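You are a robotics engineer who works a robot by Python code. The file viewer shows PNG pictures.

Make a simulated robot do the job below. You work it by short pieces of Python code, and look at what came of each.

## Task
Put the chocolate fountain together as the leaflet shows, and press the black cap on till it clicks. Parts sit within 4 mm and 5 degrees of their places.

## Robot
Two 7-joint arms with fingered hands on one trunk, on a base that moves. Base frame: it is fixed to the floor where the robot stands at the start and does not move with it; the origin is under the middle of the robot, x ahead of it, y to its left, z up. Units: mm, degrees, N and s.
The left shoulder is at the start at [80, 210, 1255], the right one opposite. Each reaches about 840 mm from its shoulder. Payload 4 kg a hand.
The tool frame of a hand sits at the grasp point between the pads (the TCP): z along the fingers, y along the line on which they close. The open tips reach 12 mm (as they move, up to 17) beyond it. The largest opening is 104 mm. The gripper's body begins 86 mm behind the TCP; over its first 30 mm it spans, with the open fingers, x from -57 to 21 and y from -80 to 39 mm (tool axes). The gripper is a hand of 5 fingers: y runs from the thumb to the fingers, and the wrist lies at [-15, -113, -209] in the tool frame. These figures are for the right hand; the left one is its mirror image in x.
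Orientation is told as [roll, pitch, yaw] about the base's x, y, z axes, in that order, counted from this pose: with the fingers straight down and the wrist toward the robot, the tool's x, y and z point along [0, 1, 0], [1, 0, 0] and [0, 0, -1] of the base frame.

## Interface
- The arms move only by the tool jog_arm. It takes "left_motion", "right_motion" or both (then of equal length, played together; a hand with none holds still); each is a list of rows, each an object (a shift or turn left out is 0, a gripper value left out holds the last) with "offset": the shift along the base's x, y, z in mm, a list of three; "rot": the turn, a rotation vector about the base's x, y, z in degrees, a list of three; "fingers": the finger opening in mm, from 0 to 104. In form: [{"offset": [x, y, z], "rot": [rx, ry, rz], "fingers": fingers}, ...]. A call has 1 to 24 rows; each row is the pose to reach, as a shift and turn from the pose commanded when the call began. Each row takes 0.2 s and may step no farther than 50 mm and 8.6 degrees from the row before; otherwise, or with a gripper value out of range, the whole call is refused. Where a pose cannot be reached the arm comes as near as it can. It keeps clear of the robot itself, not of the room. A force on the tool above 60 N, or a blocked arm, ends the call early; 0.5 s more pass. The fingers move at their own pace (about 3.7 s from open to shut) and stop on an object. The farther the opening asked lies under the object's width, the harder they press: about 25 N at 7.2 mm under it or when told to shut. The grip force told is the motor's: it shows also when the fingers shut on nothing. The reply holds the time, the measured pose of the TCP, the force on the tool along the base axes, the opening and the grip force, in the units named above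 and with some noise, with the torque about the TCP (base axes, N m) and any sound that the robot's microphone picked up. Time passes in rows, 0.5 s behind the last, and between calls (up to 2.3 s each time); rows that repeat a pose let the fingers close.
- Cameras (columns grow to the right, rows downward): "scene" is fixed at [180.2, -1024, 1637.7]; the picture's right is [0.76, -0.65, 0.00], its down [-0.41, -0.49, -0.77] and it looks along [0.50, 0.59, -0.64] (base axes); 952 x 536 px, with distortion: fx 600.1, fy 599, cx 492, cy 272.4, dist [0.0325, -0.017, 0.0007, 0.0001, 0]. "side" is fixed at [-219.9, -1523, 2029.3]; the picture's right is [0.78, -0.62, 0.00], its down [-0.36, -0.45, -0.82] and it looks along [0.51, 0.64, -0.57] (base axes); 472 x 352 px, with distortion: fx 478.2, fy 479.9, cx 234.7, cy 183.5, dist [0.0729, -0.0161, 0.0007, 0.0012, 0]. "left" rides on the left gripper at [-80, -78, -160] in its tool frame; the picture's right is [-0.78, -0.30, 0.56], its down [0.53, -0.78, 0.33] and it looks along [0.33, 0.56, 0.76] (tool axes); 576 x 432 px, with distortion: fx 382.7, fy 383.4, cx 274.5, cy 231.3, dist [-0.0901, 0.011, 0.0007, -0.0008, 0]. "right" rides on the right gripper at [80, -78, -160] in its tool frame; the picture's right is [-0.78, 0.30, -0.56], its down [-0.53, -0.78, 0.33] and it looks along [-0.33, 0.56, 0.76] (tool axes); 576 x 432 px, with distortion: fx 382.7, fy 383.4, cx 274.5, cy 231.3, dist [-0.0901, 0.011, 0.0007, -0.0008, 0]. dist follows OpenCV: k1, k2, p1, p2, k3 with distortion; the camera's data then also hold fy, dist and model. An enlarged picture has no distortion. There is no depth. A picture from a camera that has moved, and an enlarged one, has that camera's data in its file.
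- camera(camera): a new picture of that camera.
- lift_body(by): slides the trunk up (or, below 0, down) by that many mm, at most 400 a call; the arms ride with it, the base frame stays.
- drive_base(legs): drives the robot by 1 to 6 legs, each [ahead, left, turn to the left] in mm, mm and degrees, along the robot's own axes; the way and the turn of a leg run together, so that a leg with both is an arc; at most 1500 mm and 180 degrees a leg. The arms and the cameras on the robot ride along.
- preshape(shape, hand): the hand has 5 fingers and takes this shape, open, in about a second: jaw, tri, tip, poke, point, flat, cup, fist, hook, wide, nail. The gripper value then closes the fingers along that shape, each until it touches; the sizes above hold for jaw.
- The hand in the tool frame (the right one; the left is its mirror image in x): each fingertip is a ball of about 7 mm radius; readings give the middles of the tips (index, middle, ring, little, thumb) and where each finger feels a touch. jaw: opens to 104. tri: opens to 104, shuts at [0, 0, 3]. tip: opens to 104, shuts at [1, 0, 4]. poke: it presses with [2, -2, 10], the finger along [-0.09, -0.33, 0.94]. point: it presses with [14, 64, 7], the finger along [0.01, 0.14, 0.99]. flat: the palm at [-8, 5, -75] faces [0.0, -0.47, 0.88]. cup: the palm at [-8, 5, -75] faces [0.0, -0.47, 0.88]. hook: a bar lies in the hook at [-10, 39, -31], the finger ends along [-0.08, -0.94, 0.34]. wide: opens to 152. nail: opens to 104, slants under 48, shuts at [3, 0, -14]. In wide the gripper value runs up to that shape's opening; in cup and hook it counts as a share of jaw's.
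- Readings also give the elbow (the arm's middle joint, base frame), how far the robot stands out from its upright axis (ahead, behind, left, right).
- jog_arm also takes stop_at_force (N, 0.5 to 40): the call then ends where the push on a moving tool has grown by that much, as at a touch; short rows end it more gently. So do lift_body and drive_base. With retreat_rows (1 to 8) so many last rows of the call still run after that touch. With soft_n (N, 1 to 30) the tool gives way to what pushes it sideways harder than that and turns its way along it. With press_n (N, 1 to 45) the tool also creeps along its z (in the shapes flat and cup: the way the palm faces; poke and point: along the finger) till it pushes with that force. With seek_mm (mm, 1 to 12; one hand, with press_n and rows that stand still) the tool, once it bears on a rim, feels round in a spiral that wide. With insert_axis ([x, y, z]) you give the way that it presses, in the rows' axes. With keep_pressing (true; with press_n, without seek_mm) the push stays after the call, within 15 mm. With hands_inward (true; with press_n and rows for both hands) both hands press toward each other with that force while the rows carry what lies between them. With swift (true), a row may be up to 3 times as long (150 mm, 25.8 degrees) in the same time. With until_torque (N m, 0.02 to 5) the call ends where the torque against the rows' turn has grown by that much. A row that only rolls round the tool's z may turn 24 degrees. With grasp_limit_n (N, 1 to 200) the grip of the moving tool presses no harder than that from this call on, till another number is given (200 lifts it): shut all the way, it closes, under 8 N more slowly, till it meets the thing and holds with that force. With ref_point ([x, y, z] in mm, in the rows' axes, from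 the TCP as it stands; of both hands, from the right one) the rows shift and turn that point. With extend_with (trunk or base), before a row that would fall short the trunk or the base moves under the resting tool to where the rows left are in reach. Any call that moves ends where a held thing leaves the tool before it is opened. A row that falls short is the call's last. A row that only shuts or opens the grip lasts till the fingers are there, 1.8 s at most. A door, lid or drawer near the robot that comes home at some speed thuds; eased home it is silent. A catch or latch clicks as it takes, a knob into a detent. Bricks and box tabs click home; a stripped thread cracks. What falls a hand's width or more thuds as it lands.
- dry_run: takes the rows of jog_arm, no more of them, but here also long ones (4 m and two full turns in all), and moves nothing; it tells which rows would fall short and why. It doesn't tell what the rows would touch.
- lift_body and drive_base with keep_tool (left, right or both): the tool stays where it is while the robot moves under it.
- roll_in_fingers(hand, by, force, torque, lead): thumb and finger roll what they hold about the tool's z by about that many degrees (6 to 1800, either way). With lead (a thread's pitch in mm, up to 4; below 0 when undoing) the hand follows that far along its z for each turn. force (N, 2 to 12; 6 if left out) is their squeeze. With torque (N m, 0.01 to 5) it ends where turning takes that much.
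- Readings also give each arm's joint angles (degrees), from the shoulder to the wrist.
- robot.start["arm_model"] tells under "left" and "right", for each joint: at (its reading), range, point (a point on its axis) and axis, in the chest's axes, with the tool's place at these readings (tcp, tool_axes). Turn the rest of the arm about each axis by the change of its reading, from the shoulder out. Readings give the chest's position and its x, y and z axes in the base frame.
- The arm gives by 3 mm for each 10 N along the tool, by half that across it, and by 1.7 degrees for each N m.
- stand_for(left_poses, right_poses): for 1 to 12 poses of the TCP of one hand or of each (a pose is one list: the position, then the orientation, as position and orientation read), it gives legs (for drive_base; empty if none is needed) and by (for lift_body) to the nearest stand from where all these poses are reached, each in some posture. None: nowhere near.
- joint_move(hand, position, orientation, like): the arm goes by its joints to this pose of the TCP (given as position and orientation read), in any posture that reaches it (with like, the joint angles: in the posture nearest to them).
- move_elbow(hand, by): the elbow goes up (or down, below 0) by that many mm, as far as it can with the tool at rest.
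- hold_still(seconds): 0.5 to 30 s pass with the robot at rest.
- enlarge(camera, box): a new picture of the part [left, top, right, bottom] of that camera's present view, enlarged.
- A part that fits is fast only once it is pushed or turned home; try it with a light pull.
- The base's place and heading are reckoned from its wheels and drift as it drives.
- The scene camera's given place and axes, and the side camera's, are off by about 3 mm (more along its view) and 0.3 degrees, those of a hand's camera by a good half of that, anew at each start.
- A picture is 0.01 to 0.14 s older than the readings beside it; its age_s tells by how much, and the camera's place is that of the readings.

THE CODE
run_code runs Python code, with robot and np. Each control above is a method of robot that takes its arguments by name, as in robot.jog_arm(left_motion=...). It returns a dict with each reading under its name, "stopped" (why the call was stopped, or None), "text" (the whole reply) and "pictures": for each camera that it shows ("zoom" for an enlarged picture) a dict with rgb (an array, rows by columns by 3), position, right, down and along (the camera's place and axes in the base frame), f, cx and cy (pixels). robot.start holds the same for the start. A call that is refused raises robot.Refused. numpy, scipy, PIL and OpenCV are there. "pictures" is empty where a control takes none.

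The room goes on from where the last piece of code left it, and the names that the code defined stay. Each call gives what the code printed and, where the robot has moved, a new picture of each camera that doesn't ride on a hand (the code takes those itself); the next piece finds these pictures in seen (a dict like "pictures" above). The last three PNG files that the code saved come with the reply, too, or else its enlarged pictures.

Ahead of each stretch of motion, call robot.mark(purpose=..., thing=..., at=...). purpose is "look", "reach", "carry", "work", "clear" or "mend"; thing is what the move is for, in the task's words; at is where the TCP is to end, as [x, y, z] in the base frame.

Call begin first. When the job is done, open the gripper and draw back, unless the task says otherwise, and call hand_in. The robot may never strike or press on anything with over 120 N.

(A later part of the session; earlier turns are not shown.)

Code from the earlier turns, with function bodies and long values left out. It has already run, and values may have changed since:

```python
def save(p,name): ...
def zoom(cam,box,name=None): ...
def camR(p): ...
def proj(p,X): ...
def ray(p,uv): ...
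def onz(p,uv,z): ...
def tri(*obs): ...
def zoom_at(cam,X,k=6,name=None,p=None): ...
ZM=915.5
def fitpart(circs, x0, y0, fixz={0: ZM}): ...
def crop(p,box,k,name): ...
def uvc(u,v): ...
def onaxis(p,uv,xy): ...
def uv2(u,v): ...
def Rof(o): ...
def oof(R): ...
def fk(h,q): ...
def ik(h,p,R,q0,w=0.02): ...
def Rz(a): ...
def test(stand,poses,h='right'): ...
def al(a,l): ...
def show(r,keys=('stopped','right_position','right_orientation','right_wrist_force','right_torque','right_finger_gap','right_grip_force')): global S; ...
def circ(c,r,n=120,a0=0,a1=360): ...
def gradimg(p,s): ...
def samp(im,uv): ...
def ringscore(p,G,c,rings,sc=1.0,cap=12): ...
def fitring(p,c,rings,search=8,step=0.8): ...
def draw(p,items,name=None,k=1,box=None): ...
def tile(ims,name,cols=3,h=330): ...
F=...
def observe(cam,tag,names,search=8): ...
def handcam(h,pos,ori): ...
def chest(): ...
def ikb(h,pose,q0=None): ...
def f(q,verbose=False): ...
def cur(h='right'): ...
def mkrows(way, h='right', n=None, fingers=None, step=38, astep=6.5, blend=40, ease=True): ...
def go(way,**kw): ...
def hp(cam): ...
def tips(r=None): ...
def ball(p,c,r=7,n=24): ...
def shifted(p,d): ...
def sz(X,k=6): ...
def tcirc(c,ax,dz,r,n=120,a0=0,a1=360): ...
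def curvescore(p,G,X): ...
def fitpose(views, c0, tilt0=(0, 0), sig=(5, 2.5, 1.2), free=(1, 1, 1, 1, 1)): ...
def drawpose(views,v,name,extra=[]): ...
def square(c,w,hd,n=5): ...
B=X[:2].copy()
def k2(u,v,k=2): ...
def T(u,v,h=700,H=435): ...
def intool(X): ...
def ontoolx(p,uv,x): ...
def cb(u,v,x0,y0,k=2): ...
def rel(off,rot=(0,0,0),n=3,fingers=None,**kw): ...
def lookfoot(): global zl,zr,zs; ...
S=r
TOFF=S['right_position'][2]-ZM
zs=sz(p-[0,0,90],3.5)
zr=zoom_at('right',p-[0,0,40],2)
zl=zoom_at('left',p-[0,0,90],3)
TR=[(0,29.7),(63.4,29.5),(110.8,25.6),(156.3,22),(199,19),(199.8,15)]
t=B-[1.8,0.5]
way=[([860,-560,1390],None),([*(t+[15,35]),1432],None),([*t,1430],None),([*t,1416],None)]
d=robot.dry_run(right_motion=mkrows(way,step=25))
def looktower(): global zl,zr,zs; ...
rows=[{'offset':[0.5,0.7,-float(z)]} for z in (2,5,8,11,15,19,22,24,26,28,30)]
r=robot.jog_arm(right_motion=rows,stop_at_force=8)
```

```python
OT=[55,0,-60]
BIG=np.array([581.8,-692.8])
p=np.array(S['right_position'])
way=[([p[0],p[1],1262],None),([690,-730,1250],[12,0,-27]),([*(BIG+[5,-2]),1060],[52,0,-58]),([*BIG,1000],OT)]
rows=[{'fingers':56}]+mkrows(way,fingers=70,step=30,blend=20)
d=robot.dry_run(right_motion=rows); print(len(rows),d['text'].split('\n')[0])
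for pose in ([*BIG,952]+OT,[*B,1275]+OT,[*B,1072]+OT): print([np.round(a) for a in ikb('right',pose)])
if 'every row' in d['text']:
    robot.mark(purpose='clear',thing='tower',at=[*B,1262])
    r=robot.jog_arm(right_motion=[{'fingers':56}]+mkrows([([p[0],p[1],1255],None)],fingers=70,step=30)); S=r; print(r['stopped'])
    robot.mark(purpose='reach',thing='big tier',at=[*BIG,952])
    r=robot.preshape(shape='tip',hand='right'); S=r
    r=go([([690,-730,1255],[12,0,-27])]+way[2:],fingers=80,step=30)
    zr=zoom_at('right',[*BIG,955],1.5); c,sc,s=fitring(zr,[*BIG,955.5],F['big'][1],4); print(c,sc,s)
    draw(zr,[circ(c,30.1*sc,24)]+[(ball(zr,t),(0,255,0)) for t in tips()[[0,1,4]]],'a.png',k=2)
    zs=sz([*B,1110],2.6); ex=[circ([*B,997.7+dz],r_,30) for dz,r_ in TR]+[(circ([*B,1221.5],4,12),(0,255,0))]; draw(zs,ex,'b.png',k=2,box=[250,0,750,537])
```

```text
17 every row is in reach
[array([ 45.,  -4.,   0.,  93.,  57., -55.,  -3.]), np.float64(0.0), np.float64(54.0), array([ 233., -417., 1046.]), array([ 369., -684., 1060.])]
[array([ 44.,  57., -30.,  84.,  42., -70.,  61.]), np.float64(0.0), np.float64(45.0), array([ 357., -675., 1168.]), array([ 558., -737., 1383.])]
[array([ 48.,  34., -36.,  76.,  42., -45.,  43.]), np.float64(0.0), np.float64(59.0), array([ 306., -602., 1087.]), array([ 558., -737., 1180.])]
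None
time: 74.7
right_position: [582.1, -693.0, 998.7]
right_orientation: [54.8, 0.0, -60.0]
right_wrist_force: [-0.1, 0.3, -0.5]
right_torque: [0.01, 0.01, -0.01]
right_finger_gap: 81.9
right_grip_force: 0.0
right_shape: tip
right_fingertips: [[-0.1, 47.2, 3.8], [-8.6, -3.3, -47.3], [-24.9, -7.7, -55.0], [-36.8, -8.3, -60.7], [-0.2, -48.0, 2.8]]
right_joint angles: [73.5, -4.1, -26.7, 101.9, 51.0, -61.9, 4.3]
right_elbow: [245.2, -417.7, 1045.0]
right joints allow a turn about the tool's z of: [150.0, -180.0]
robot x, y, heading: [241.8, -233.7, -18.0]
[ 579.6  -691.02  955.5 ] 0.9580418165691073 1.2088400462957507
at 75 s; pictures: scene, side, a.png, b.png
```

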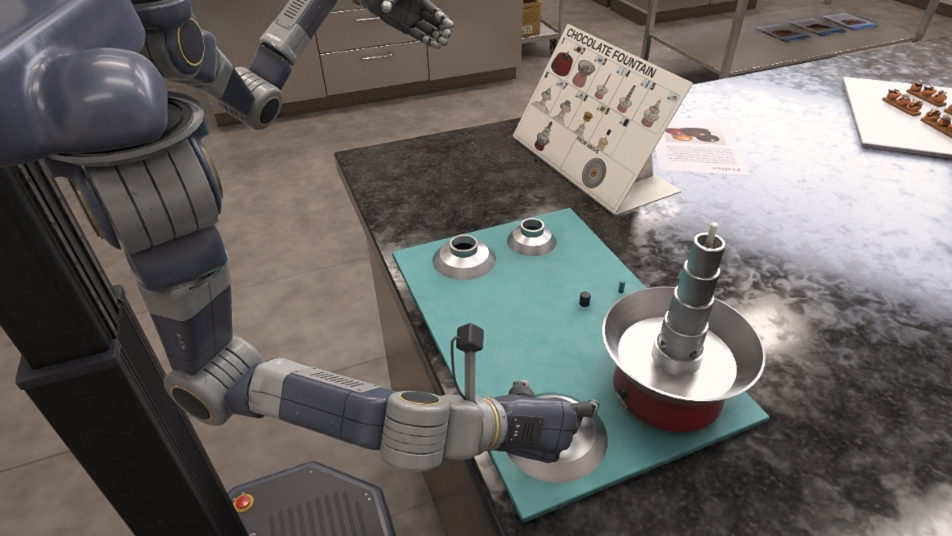

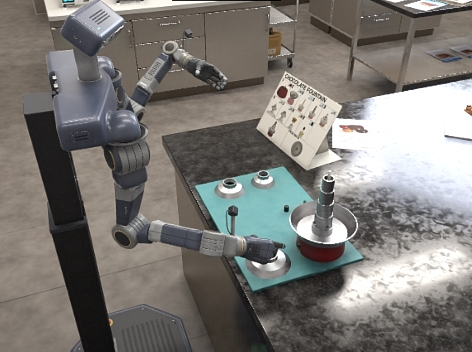

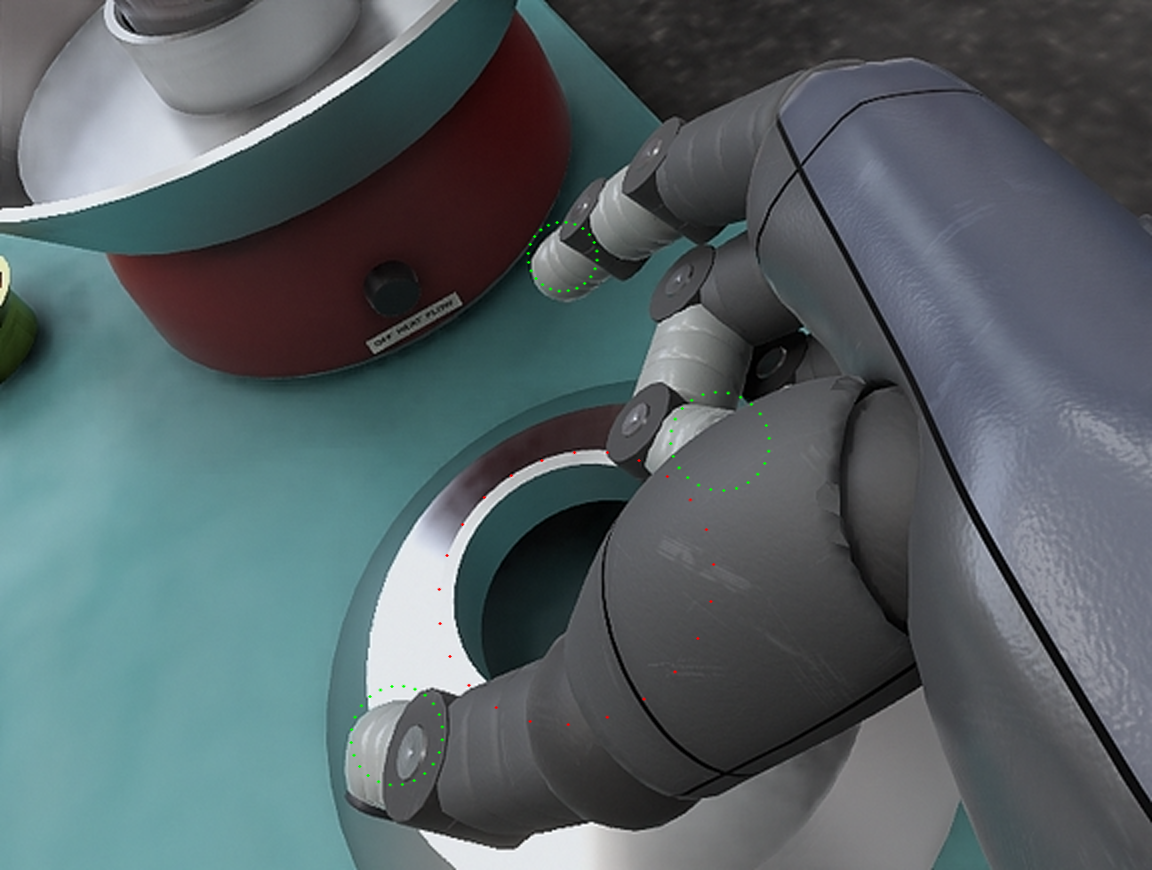

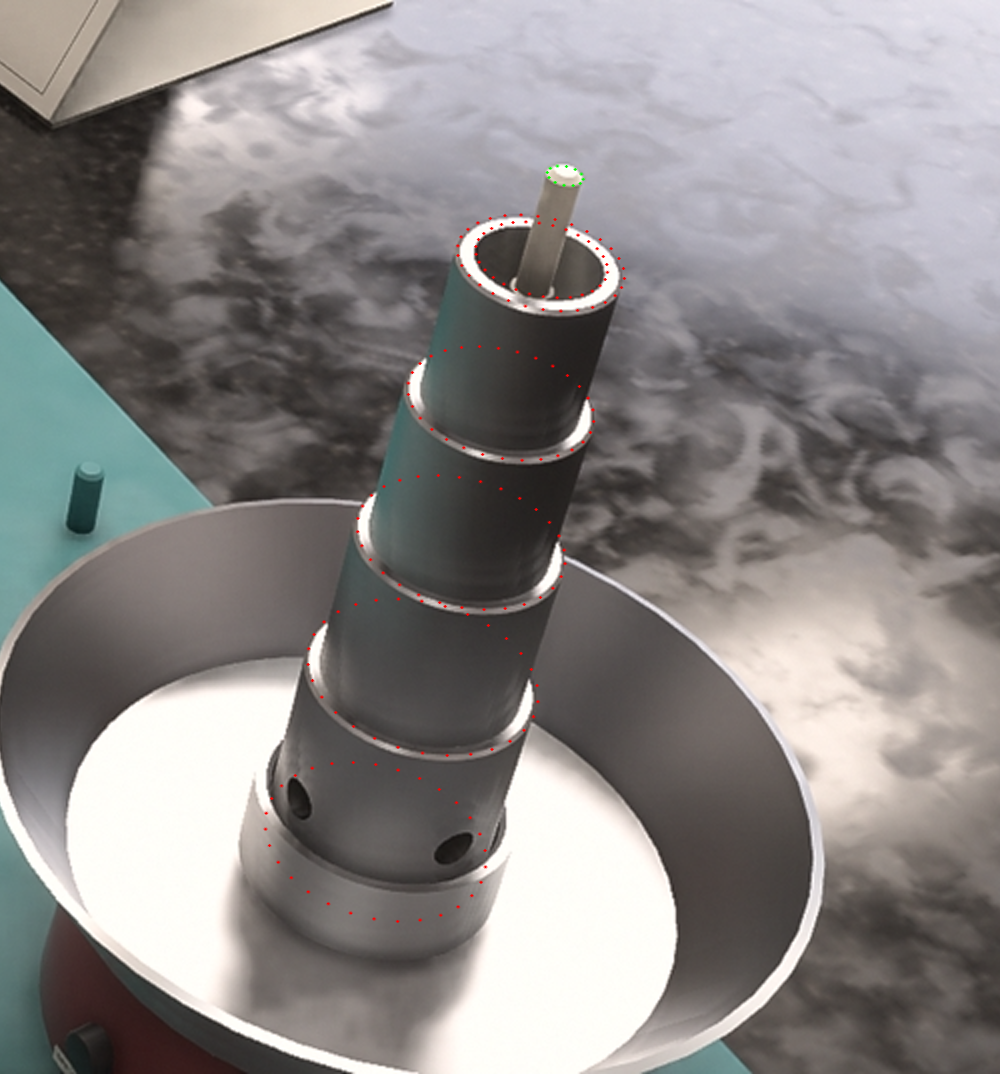

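```python
def rz(X,k): return shifted(zoom_at('right',X,k),Rof(S['right_orientation'])@[0,1.2,0])
zr=rz([*BIG,945],1.5)
views=[(zr,[(40,26.65,-35,70),(25,26.65,-35,70),(17,56.6,-20,60),(0,74.75,-20,70)])]
v,s=fitpose(views,[*BIG,ZM],free=(1,1,0,0,0)); print(v,s); drawpose(views,v,'a.png')
```

```text
[ 578.48 -692.4   915.5     0.      0.  ] 2.0699886161659733
at 75 s; pictures: a.png
```

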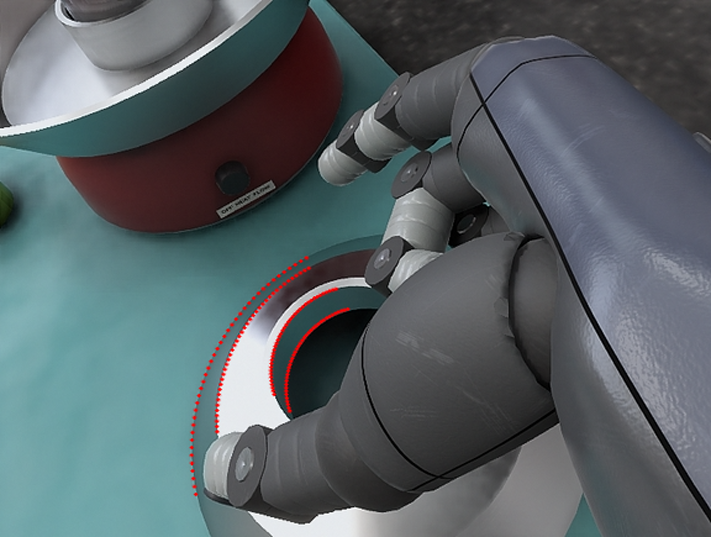

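```python
t=np.array([578.8,-692.4,950])-Rof(OT)@[0.3,-0.3,3.3]-0.7*Rz(-60)@[0,1,0]; print(t)
r=go([(t,OT)],fingers=70,step=8,stop_at_force=3)
zr=rz([*BIG,945],1.5)
views=[(zr,[(40,26.65,-60,110),(25,26.65,-50,80),(17,56.6,-20,90),(0,74.75,-10,90)])]
v,s=fitpose(views,v[:3],free=(1,1,0,0,0)); print(v,s,intool(v[:3]+[0,0,34.5])); drawpose(views,v,'a.png',[(ball(zr,t),(0,255,0)) for t in tips()[[0,4]]])
zs=sz([*BIG,950],5); draw(zs,[(ball(zs,t),(0,255,0)) for t in tips()[[0,4]]],'b.png'); zl=zoom_at('left',[*BIG,950],6); draw(zl,[],'c.png',k=2)
```

```text
[ 575.85 -694.45  951.65]
time: 77.0
right_position: [576.1, -692.7, 953.4]
right_orientation: [54.8, 0.0, -60.0]
right_wrist_force: [0.9, -0.4, 0.5]
right_torque: [0.01, 0.03, 0.02]
right_finger_gap: 72.8
right_grip_force: 0.1
right_shape: tip
right_fingertips: [[0.8, 42.0, 3.9], [-8.6, -3.3, -47.3], [-24.9, -7.7, -55.0], [-36.3, -8.2, -62.4], [0.8, -41.8, 3.2]]
right_joint angles: [73.7, -5.8, -24.7, 94.2, 55.6, -58.4, -5.7]
right_elbow: [244.1, -407.5, 1046.3]
right joints allow a turn about the tool's z of: [170.0, -160.0]
robot x, y, heading: [241.8, -233.7, -18.0]
[ 577.55 -693.01  915.5     0.      0.  ] 1.887059027231098 [-2.14  0.99  2.86]
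at 77 s; pictures: scene, side, a.png, b.png, c.png
```

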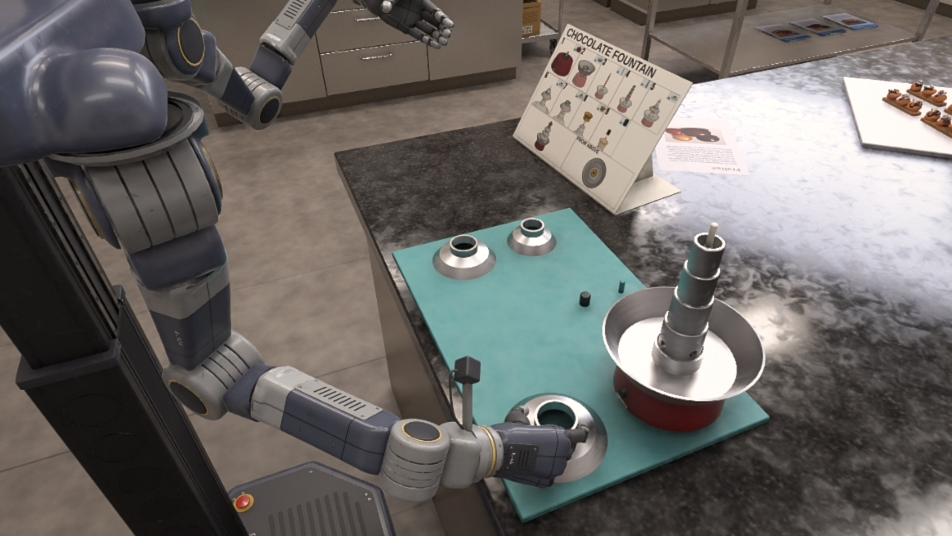

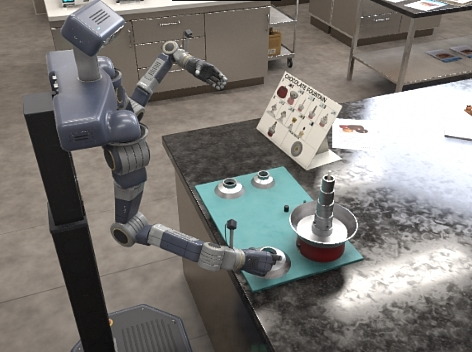

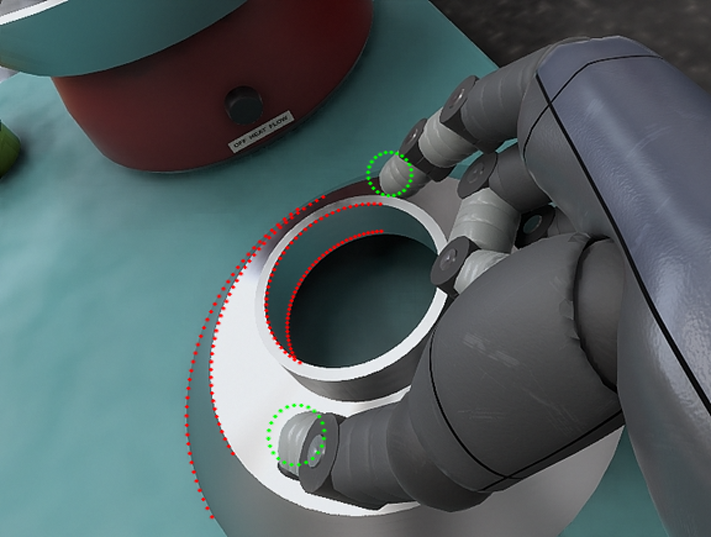

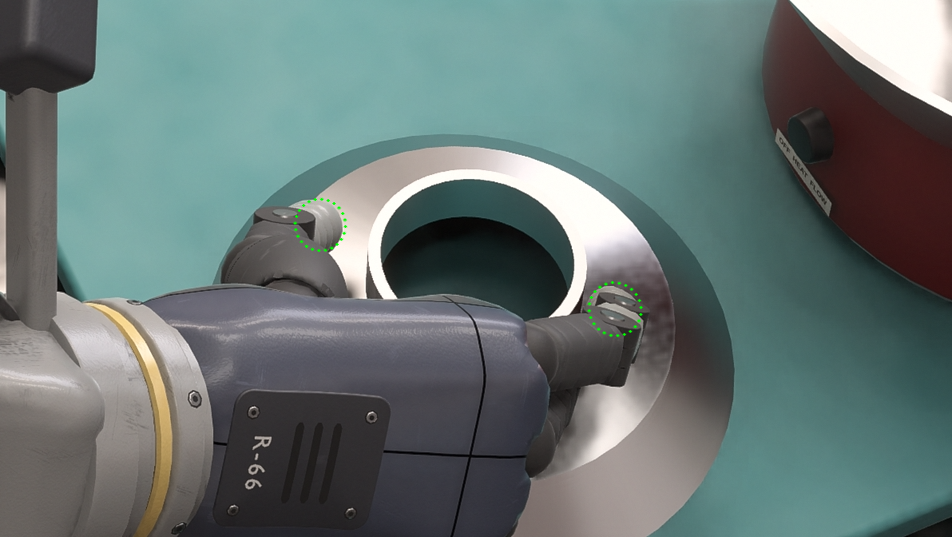

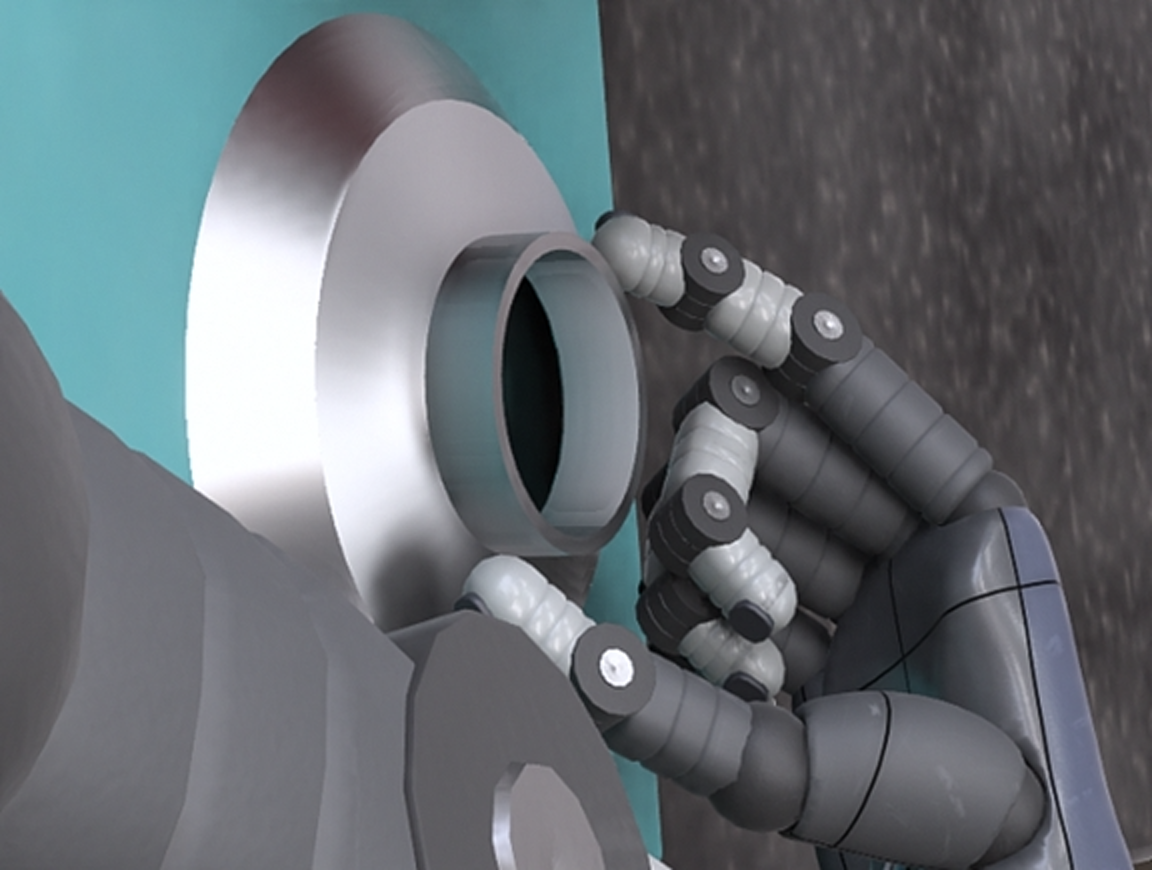

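```python
def register(p,X,uv):
    o,d=ray(p,uv); X=np.array(X,float); foot=o+d*np.dot(X-o,d); return shifted(p,X-foot)
C0=np.array([581.6,-692.6,955.5])
cl,sc,s=fitring(zl,C0+[4,8,0],F['big'][1],8); print(cl,sc,s,proj(zl,cl)*2)
zl_=register(zl,C0,proj(zl,cl)[0])
cr,sc,s=fitring(zr,[578,-692.5,955.5],[(0,26.65,-70,160),(0,30.1,-70,160)],3); print(cr,sc,s)
zr_=register(zr,C0,proj(zr,cr)[0])
for n,a,b_,c_ in [('index',(625,250),(615,308),(397,176)),('thumb',(500,592),(316,224),(303,438))]:
    X,e=tri((zl_,k2(*a)),(zs,b_),(zr_,T(*c_,537))); print(n,Rz(60)@(X-C0),e)
X,e=tri((zl_,k2(714,505)),(zr_,T(449,262,537))); print('mid DIP hub',Rz(60)@(X-C0),e)
```

```text
[ 590.79 -686.93  955.5 ] 0.9875711141311226 1.7920761103693794 [[570.81 390.35]]
[ 578.55 -692.72  955.5 ] 0.9831322454609454 2.4619040170827002
index [39.05 -2.57 -1.7 ] [0.3, 0.5, 0.3]
thumb [-45.01  -2.76  -1.7 ] [0.5, 0.4, 0.8]
mid DIP hub [  0.67 -33.64  15.5 ] [0.4, 0.4]
at 77 s; pictures: none, as the robot has not moved
```

```python
d=Rz(-60)@[2.4,1.6,-4.2]
rows=[{'offset':list(d/2),'fingers':70},{'offset':list(d),'fingers':68},{'offset':list(d),'fingers':66},{'offset':list(d),'fingers':40}]
r=robot.jog_arm(right_motion=rows,grasp_limit_n=16); show(r)
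def tierviews(C,rings,k=1.5):
    global zr,zl,zs
    zr=rz(C,k); zs=sz(C,4); zl=zoom_at('left',C,5)
zl=zoom_at('left',[*BIG,950],6); zr=rz([*BIG,945],1.5)
tile([np.asarray(zl['rgb']),np.asarray(zr['rgb'])],'a.png',2,600)
PICK=np.array(S['right_position'])
```

```text
time: 79.2
right_position: [578.3, -696.3, 948.1]
right_orientation: [54.8, 0.0, -60.0]
right_wrist_force: [0.4, 0.2, 0.4]
right_mean force: [0.45, -0.11, 0.04]
right_torque: [-0.01, 0.03, -0.03]
right_finger_gap: 50.9
right_grip_force: 16.2
right_shape: tip
right_fingertips: [[0.1, 32.1, 3.2], [-9.2, -2.0, -53.5], [-25.1, -6.5, -61.1], [-35.3, -7.3, -66.1], [0.1, -34.8, 2.6]]
right_touch: [[0.4, 27.5, 4.1], -, -, -, [-0.4, -29.6, 3.4]]
right_joint angles: [73.4, -5.3, -25.0, 93.2, 56.0, -57.4, -5.9]
right_elbow: [243.5, -411.9, 1046.4]
right joints allow a turn about the tool's z of: [170.0, -160.0]
robot x, y, heading: [241.8, -233.7, -18.0]
at 79 s; pictures: scene, side, a.png
```

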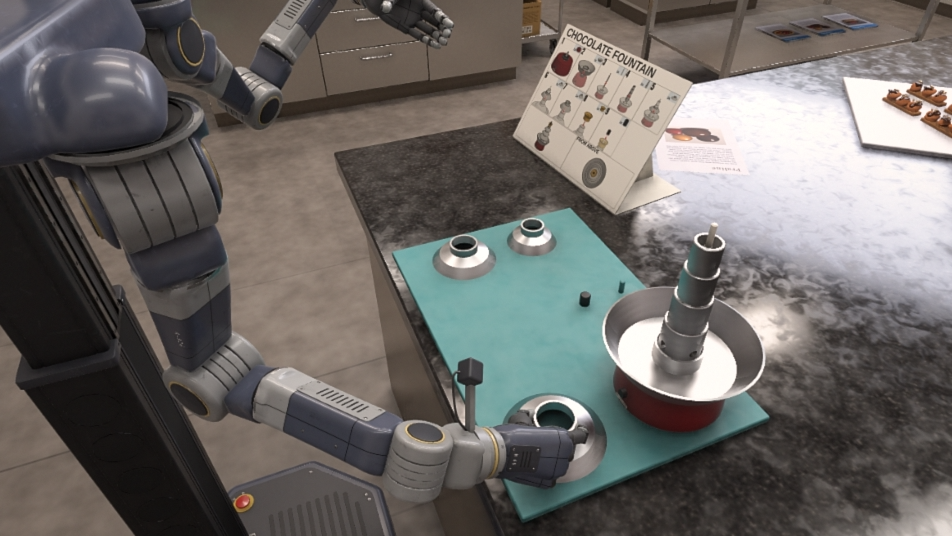

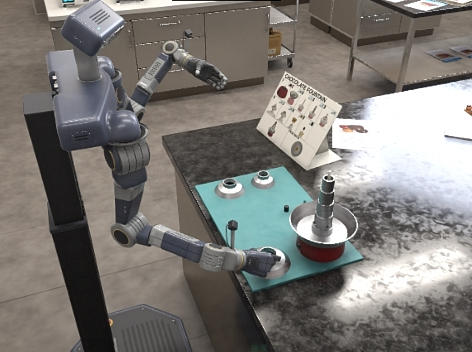

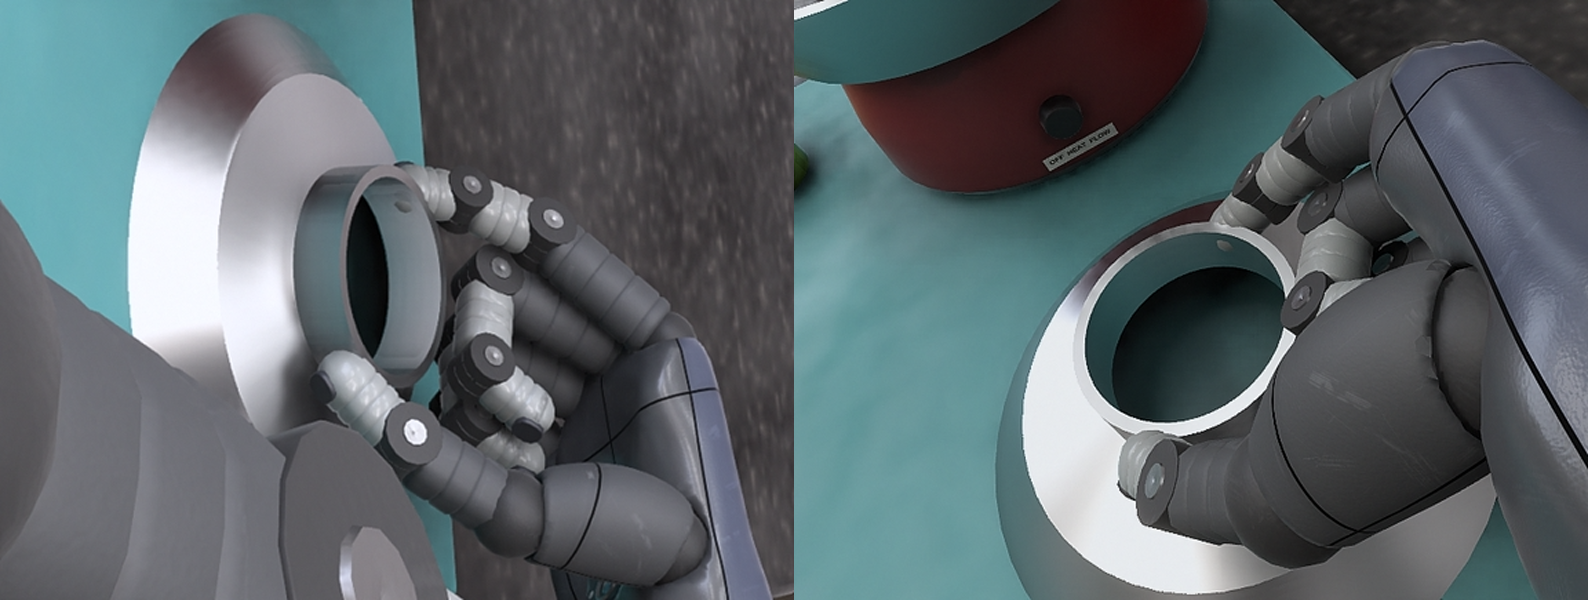

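```python
robot.mark(purpose='carry',thing='big tier',at=[*(B-[3,3]),1070])
p=np.array(S['right_position'])
r=go([(p+[0,0,15],None),(p+[-14,4,80],None),(p+[-14,4,150],None)],step=20,blend=15)
def tierfit(c0,ri,ro,rk,rb,name='a.png',tilt0=(0,0),extra=[],useL=True):
    global zr,zl,zs
    C=np.array(c0)+[0,0,25]; zr=rz(C,1.3); zs=sz(C,3.5); zl=shifted(zoom_at('left',C,5),LSH)
    views=[(zs,[(40,ri,-60,110),(40,ro,-60,110),(0,rb,-140,-30),(0,rb,80,160),(17,rk,-120,-20),(17,rk,70,150)]),
           (zl,[(40,ri),(40,ro),(25,ro,10,160),(17,rk,-10,180),(0,rb,-5,180)])]
    v,s=fitpose(views,c0,tilt0); print('tier',v,round(s,2),'rel TCP',v[:3]-S['right_position'])
    views.append((zr,[(40,ri),(17,rk,-20,170)])); drawpose(views,v,name,extra); return v
LSH=np.array([-4.5,0,3.5])
v=tierfit(np.array([581.6,-692.6,ZM])+S['right_position']-PICK,26.65,30.1,56.6,74.75)
```

```text
time: 81.4
right_position: [564.1, -690.6, 1098.4]
right_orientation: [55.1, 0.3, -60.0]
right_wrist_force: [0.1, -0.3, -1.0]
right_torque: [-0.01, 0.02, 0.01]
right_finger_gap: 50.4
right_grip_force: 15.9
right_shape: tip
right_fingertips: [[-1.0, 31.3, 4.8], [-8.5, -2.1, -58.7], [-25.4, -3.8, -64.3], [-36.3, -7.1, -70.2], [0.1, -34.8, 2.6]]
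right_touch: [[-1.1, 28.3, 4.8], -, -, -, [-0.9, -29.8, 2.9]]
right_joint angles: [71.0, 3.1, -22.9, 116.5, 48.3, -76.0, 21.7]
right_elbow: [241.2, -455.8, 1040.7]
right joints allow a turn about the tool's z of: [130.0, -200.0]
robot x, y, heading: [241.8, -233.7, -18.0]
tier [ 565.15 -688.9  1064.75    2.28   -0.25] 1.53 rel TCP [  1.05   1.7  -33.65]
at 81 s; pictures: scene, side, a.png
```

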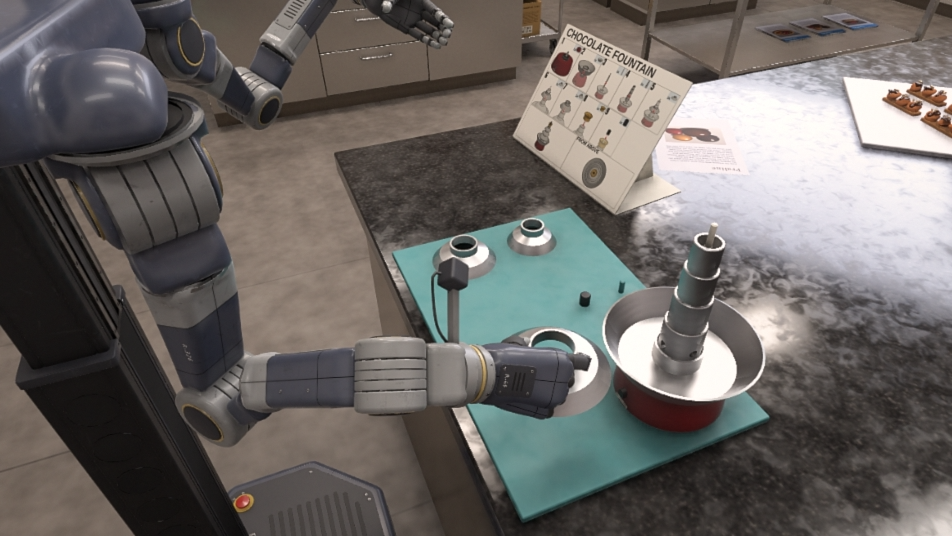

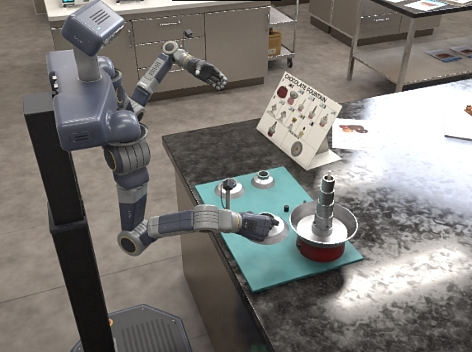

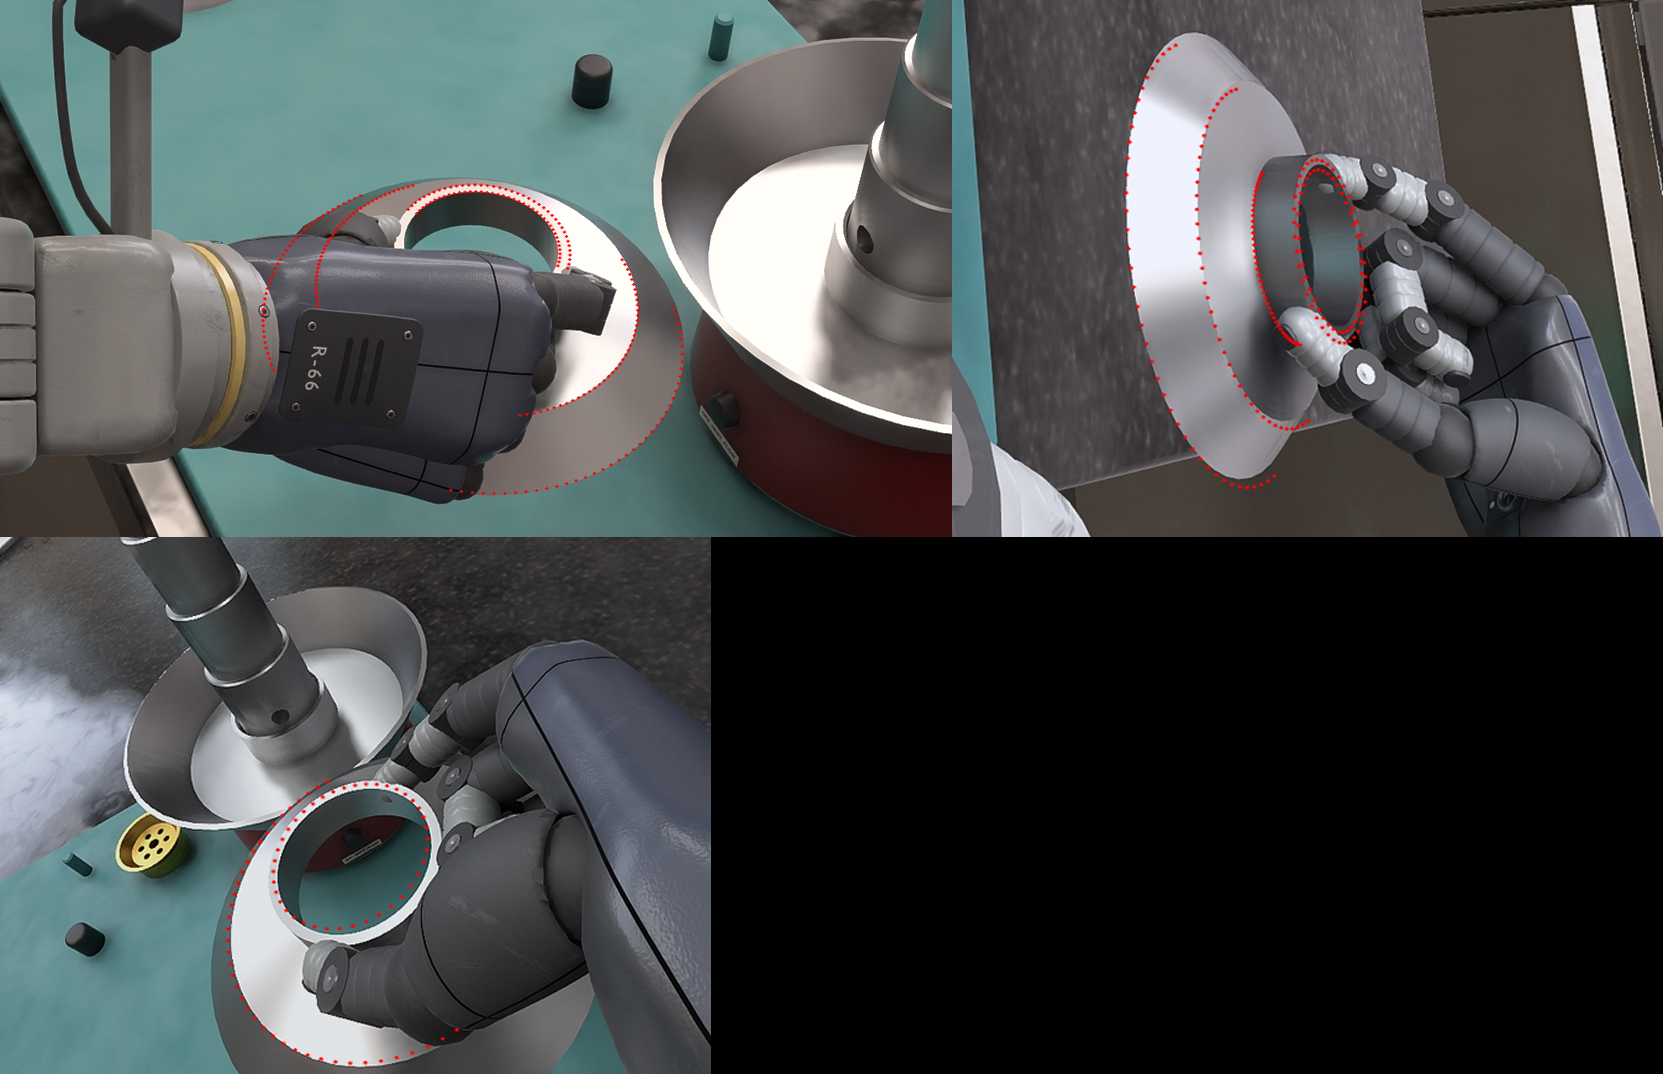

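```python
BT=np.array([770.3,-744.8]); t=BT-[2.6,2.2]
r=go([([610,-703,1262],None),([*(t-[25,-6]),1276],None),([*t,1274],None),([*t,1188],None)],step=24,blend=40)
p=np.array(S['right_position'])
tw=[(circ([*BT,997.7+dz],r_,30),(0,255,0)) for dz,r_ in TR[4:]]
v=tierfit(p+[1.5,2,-33.5],26.65,30.1,56.6,74.75,extra=tw,tilt0=(1.5,0))
print('neck centre - tower',v[:2]+np.radians(v[3:])*30-BT)
```

```text
time: 85.7
right_position: [767.8, -748.0, 1186.1]
right_orientation: [55.1, 0.2, -60.0]
right_wrist_force: [0.0, 0.1, -1.6]
right_torque: [0.03, 0.03, 0.0]
right_finger_gap: 49.4
right_grip_force: 16.0
right_shape: tip
right_fingertips: [[-1.0, 31.3, 4.8], [-8.5, -2.1, -58.7], [-25.4, -3.8, -64.3], [-36.3, -7.1, -70.2], [-0.5, -33.7, 3.2]]
right_touch: [[-1.4, 29.4, 4.1], -, -, -, [-0.7, -29.0, 3.4]]
right_joint angles: [47.1, 45.4, -33.0, 85.2, 40.1, -60.8, 55.3]
right_elbow: [325.2, -644.7, 1120.5]
right joints allow a turn about the tool's z of: [120.0, -120.0]
robot x, y, heading: [241.8, -233.7, -18.0]
tier [ 767.55 -746.75 1154.46    0.85    0.58] 1.26 rel TCP [ -0.25   1.25 -31.64]
neck centre - tower [-2.3  -1.65]
at 86 s; pictures: scene, side, a.png
```

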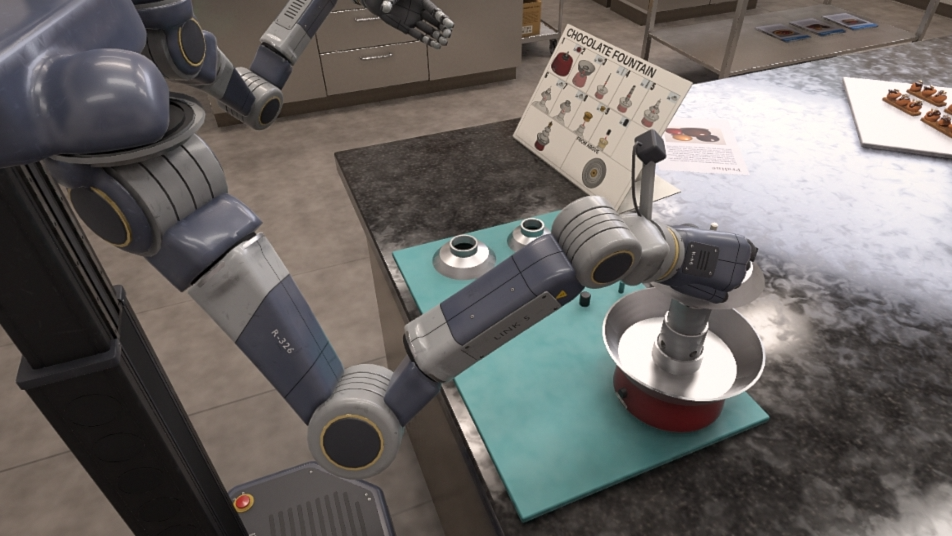

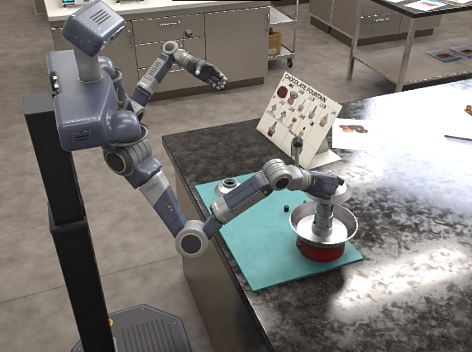

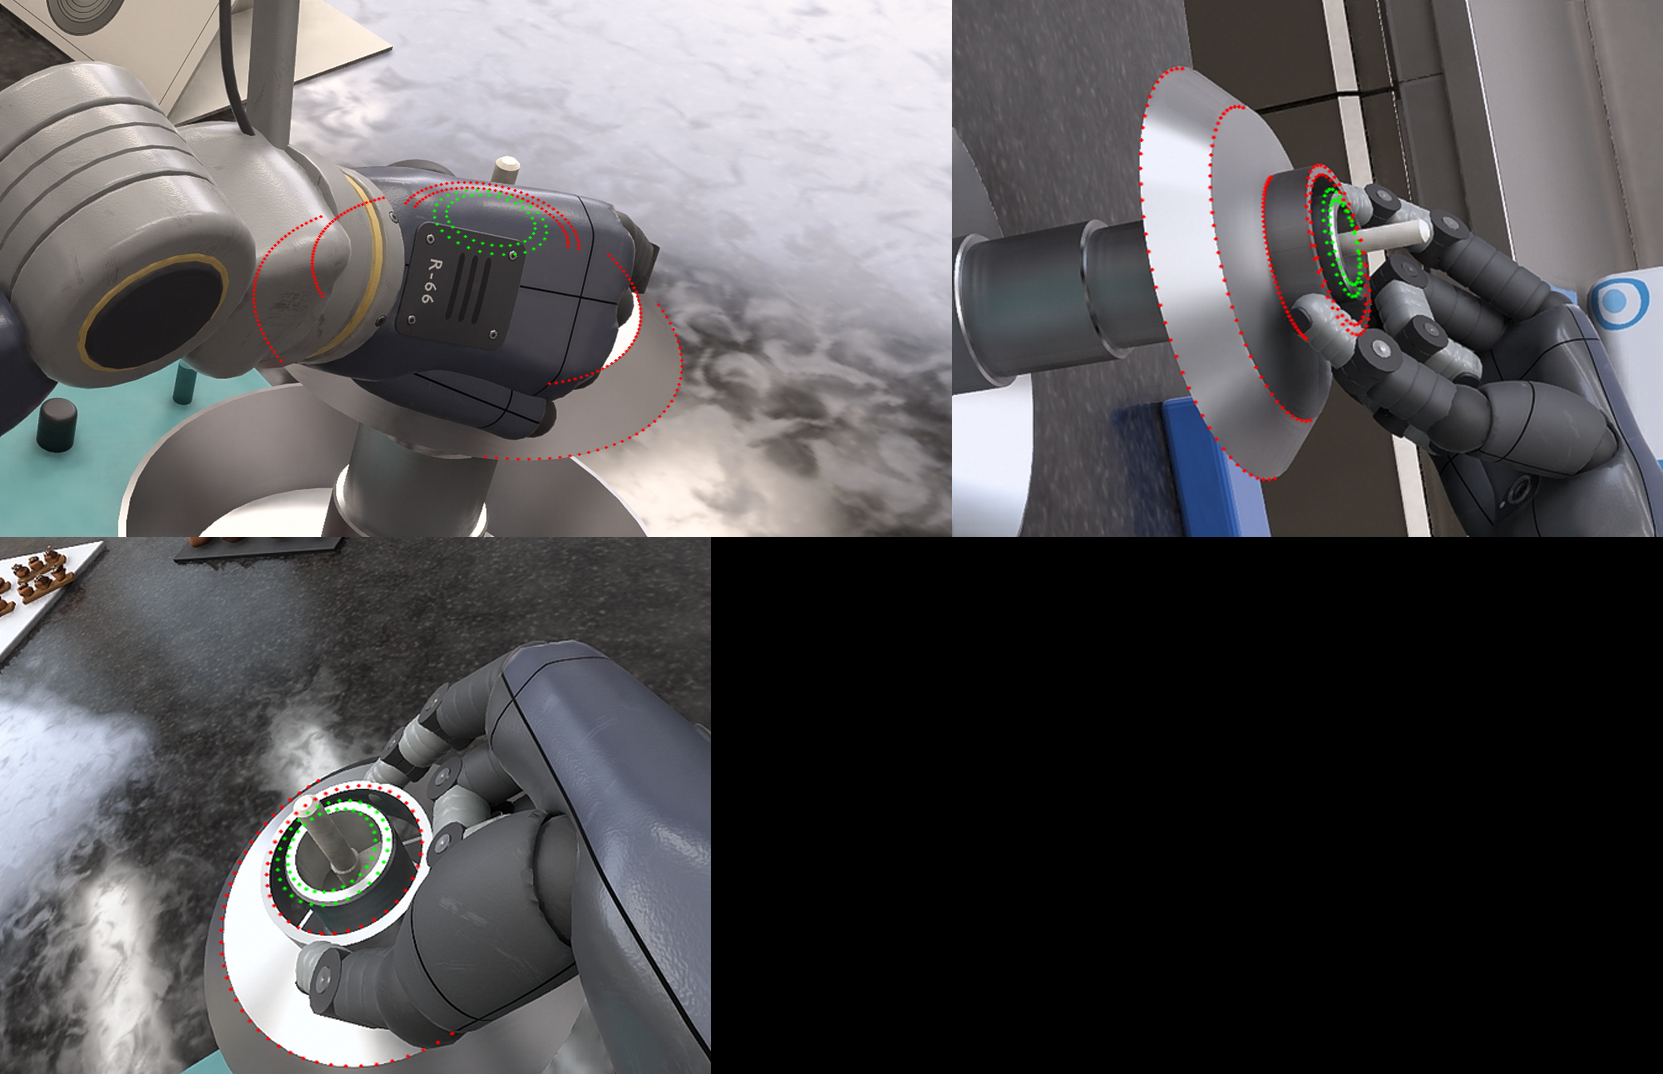

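```python
zr=rz([*BT,1195],3)
c1,sc,s=fitring(zr,[*BT,1197.5],[(0,15)],4); print(c1,sc,s)
c2,sc,s=fitring(zr,[*BT,1194.2],[(0,26.65,-70,160),(0,30.1,-70,160)],6); print(c2,sc,s)
dd=(c1-c2)[:2]; print(dd); NECK_T=intool(c2)
if np.linalg.norm(dd)<4:
    dd=(dd+[2.3,1.65])/2
    rows=[{'offset':[*map(float,dd),-float(z)]} for z in np.linspace(6,63,8)]
    r=robot.jog_arm(right_motion=rows,stop_at_force=3); show(r)
    p=np.array(S['right_position'])
    tw=[(circ([*BT,997.7+dz],r_,30),(0,255,0)) for dz,r_ in TR[3:]]
    v=tierfit(p+[0,1.5,-32],26.65,30.1,56.6,74.75,extra=tw,tilt0=(1,0))
    print('neck centre - tower',v[:2]+np.radians(v[3:])*30-BT)
```

```text
[ 767.89 -746.21 1197.5 ] 0.9884459643719903 2.745253251013335
[ 766.77 -746.14 1194.2 ] 0.9827067424989577 2.307173407428546
[ 1.12 -0.07]
time: 88.6
right_position: [770.5, -747.3, 1123.2]
right_orientation: [55.1, 0.3, -60.0]
right_wrist_force: [0.4, 0.6, -1.6]
right_torque: [0.01, 0.01, -0.02]
right_finger_gap: 49.9
right_grip_force: 16.1
right_shape: tip
right_fingertips: [[-1.0, 31.3, 4.8], [-8.5, -2.1, -58.7], [-25.4, -3.8, -64.3], [-36.3, -7.1, -70.2], [-0.5, -33.7, 3.2]]
right_touch: [[-1.2, 28.7, 4.9], -, -, -, [-1.3, -29.8, 2.9]]
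right_joint angles: [47.0, 38.3, -33.6, 81.8, 39.7, -53.0, 49.2]
right_elbow: [314.7, -618.9, 1097.1]
right joints allow a turn about the tool's z of: [130.0, -110.0]
robot x, y, heading: [241.8, -233.7, -18.0]
tier [ 770.36 -745.12 1091.89    0.72   -0.07] 1.24 rel TCP [ -0.14   2.18 -31.31]
neck centre - tower [ 0.44 -0.36]
at 89 s; pictures: scene, side, a.png
```

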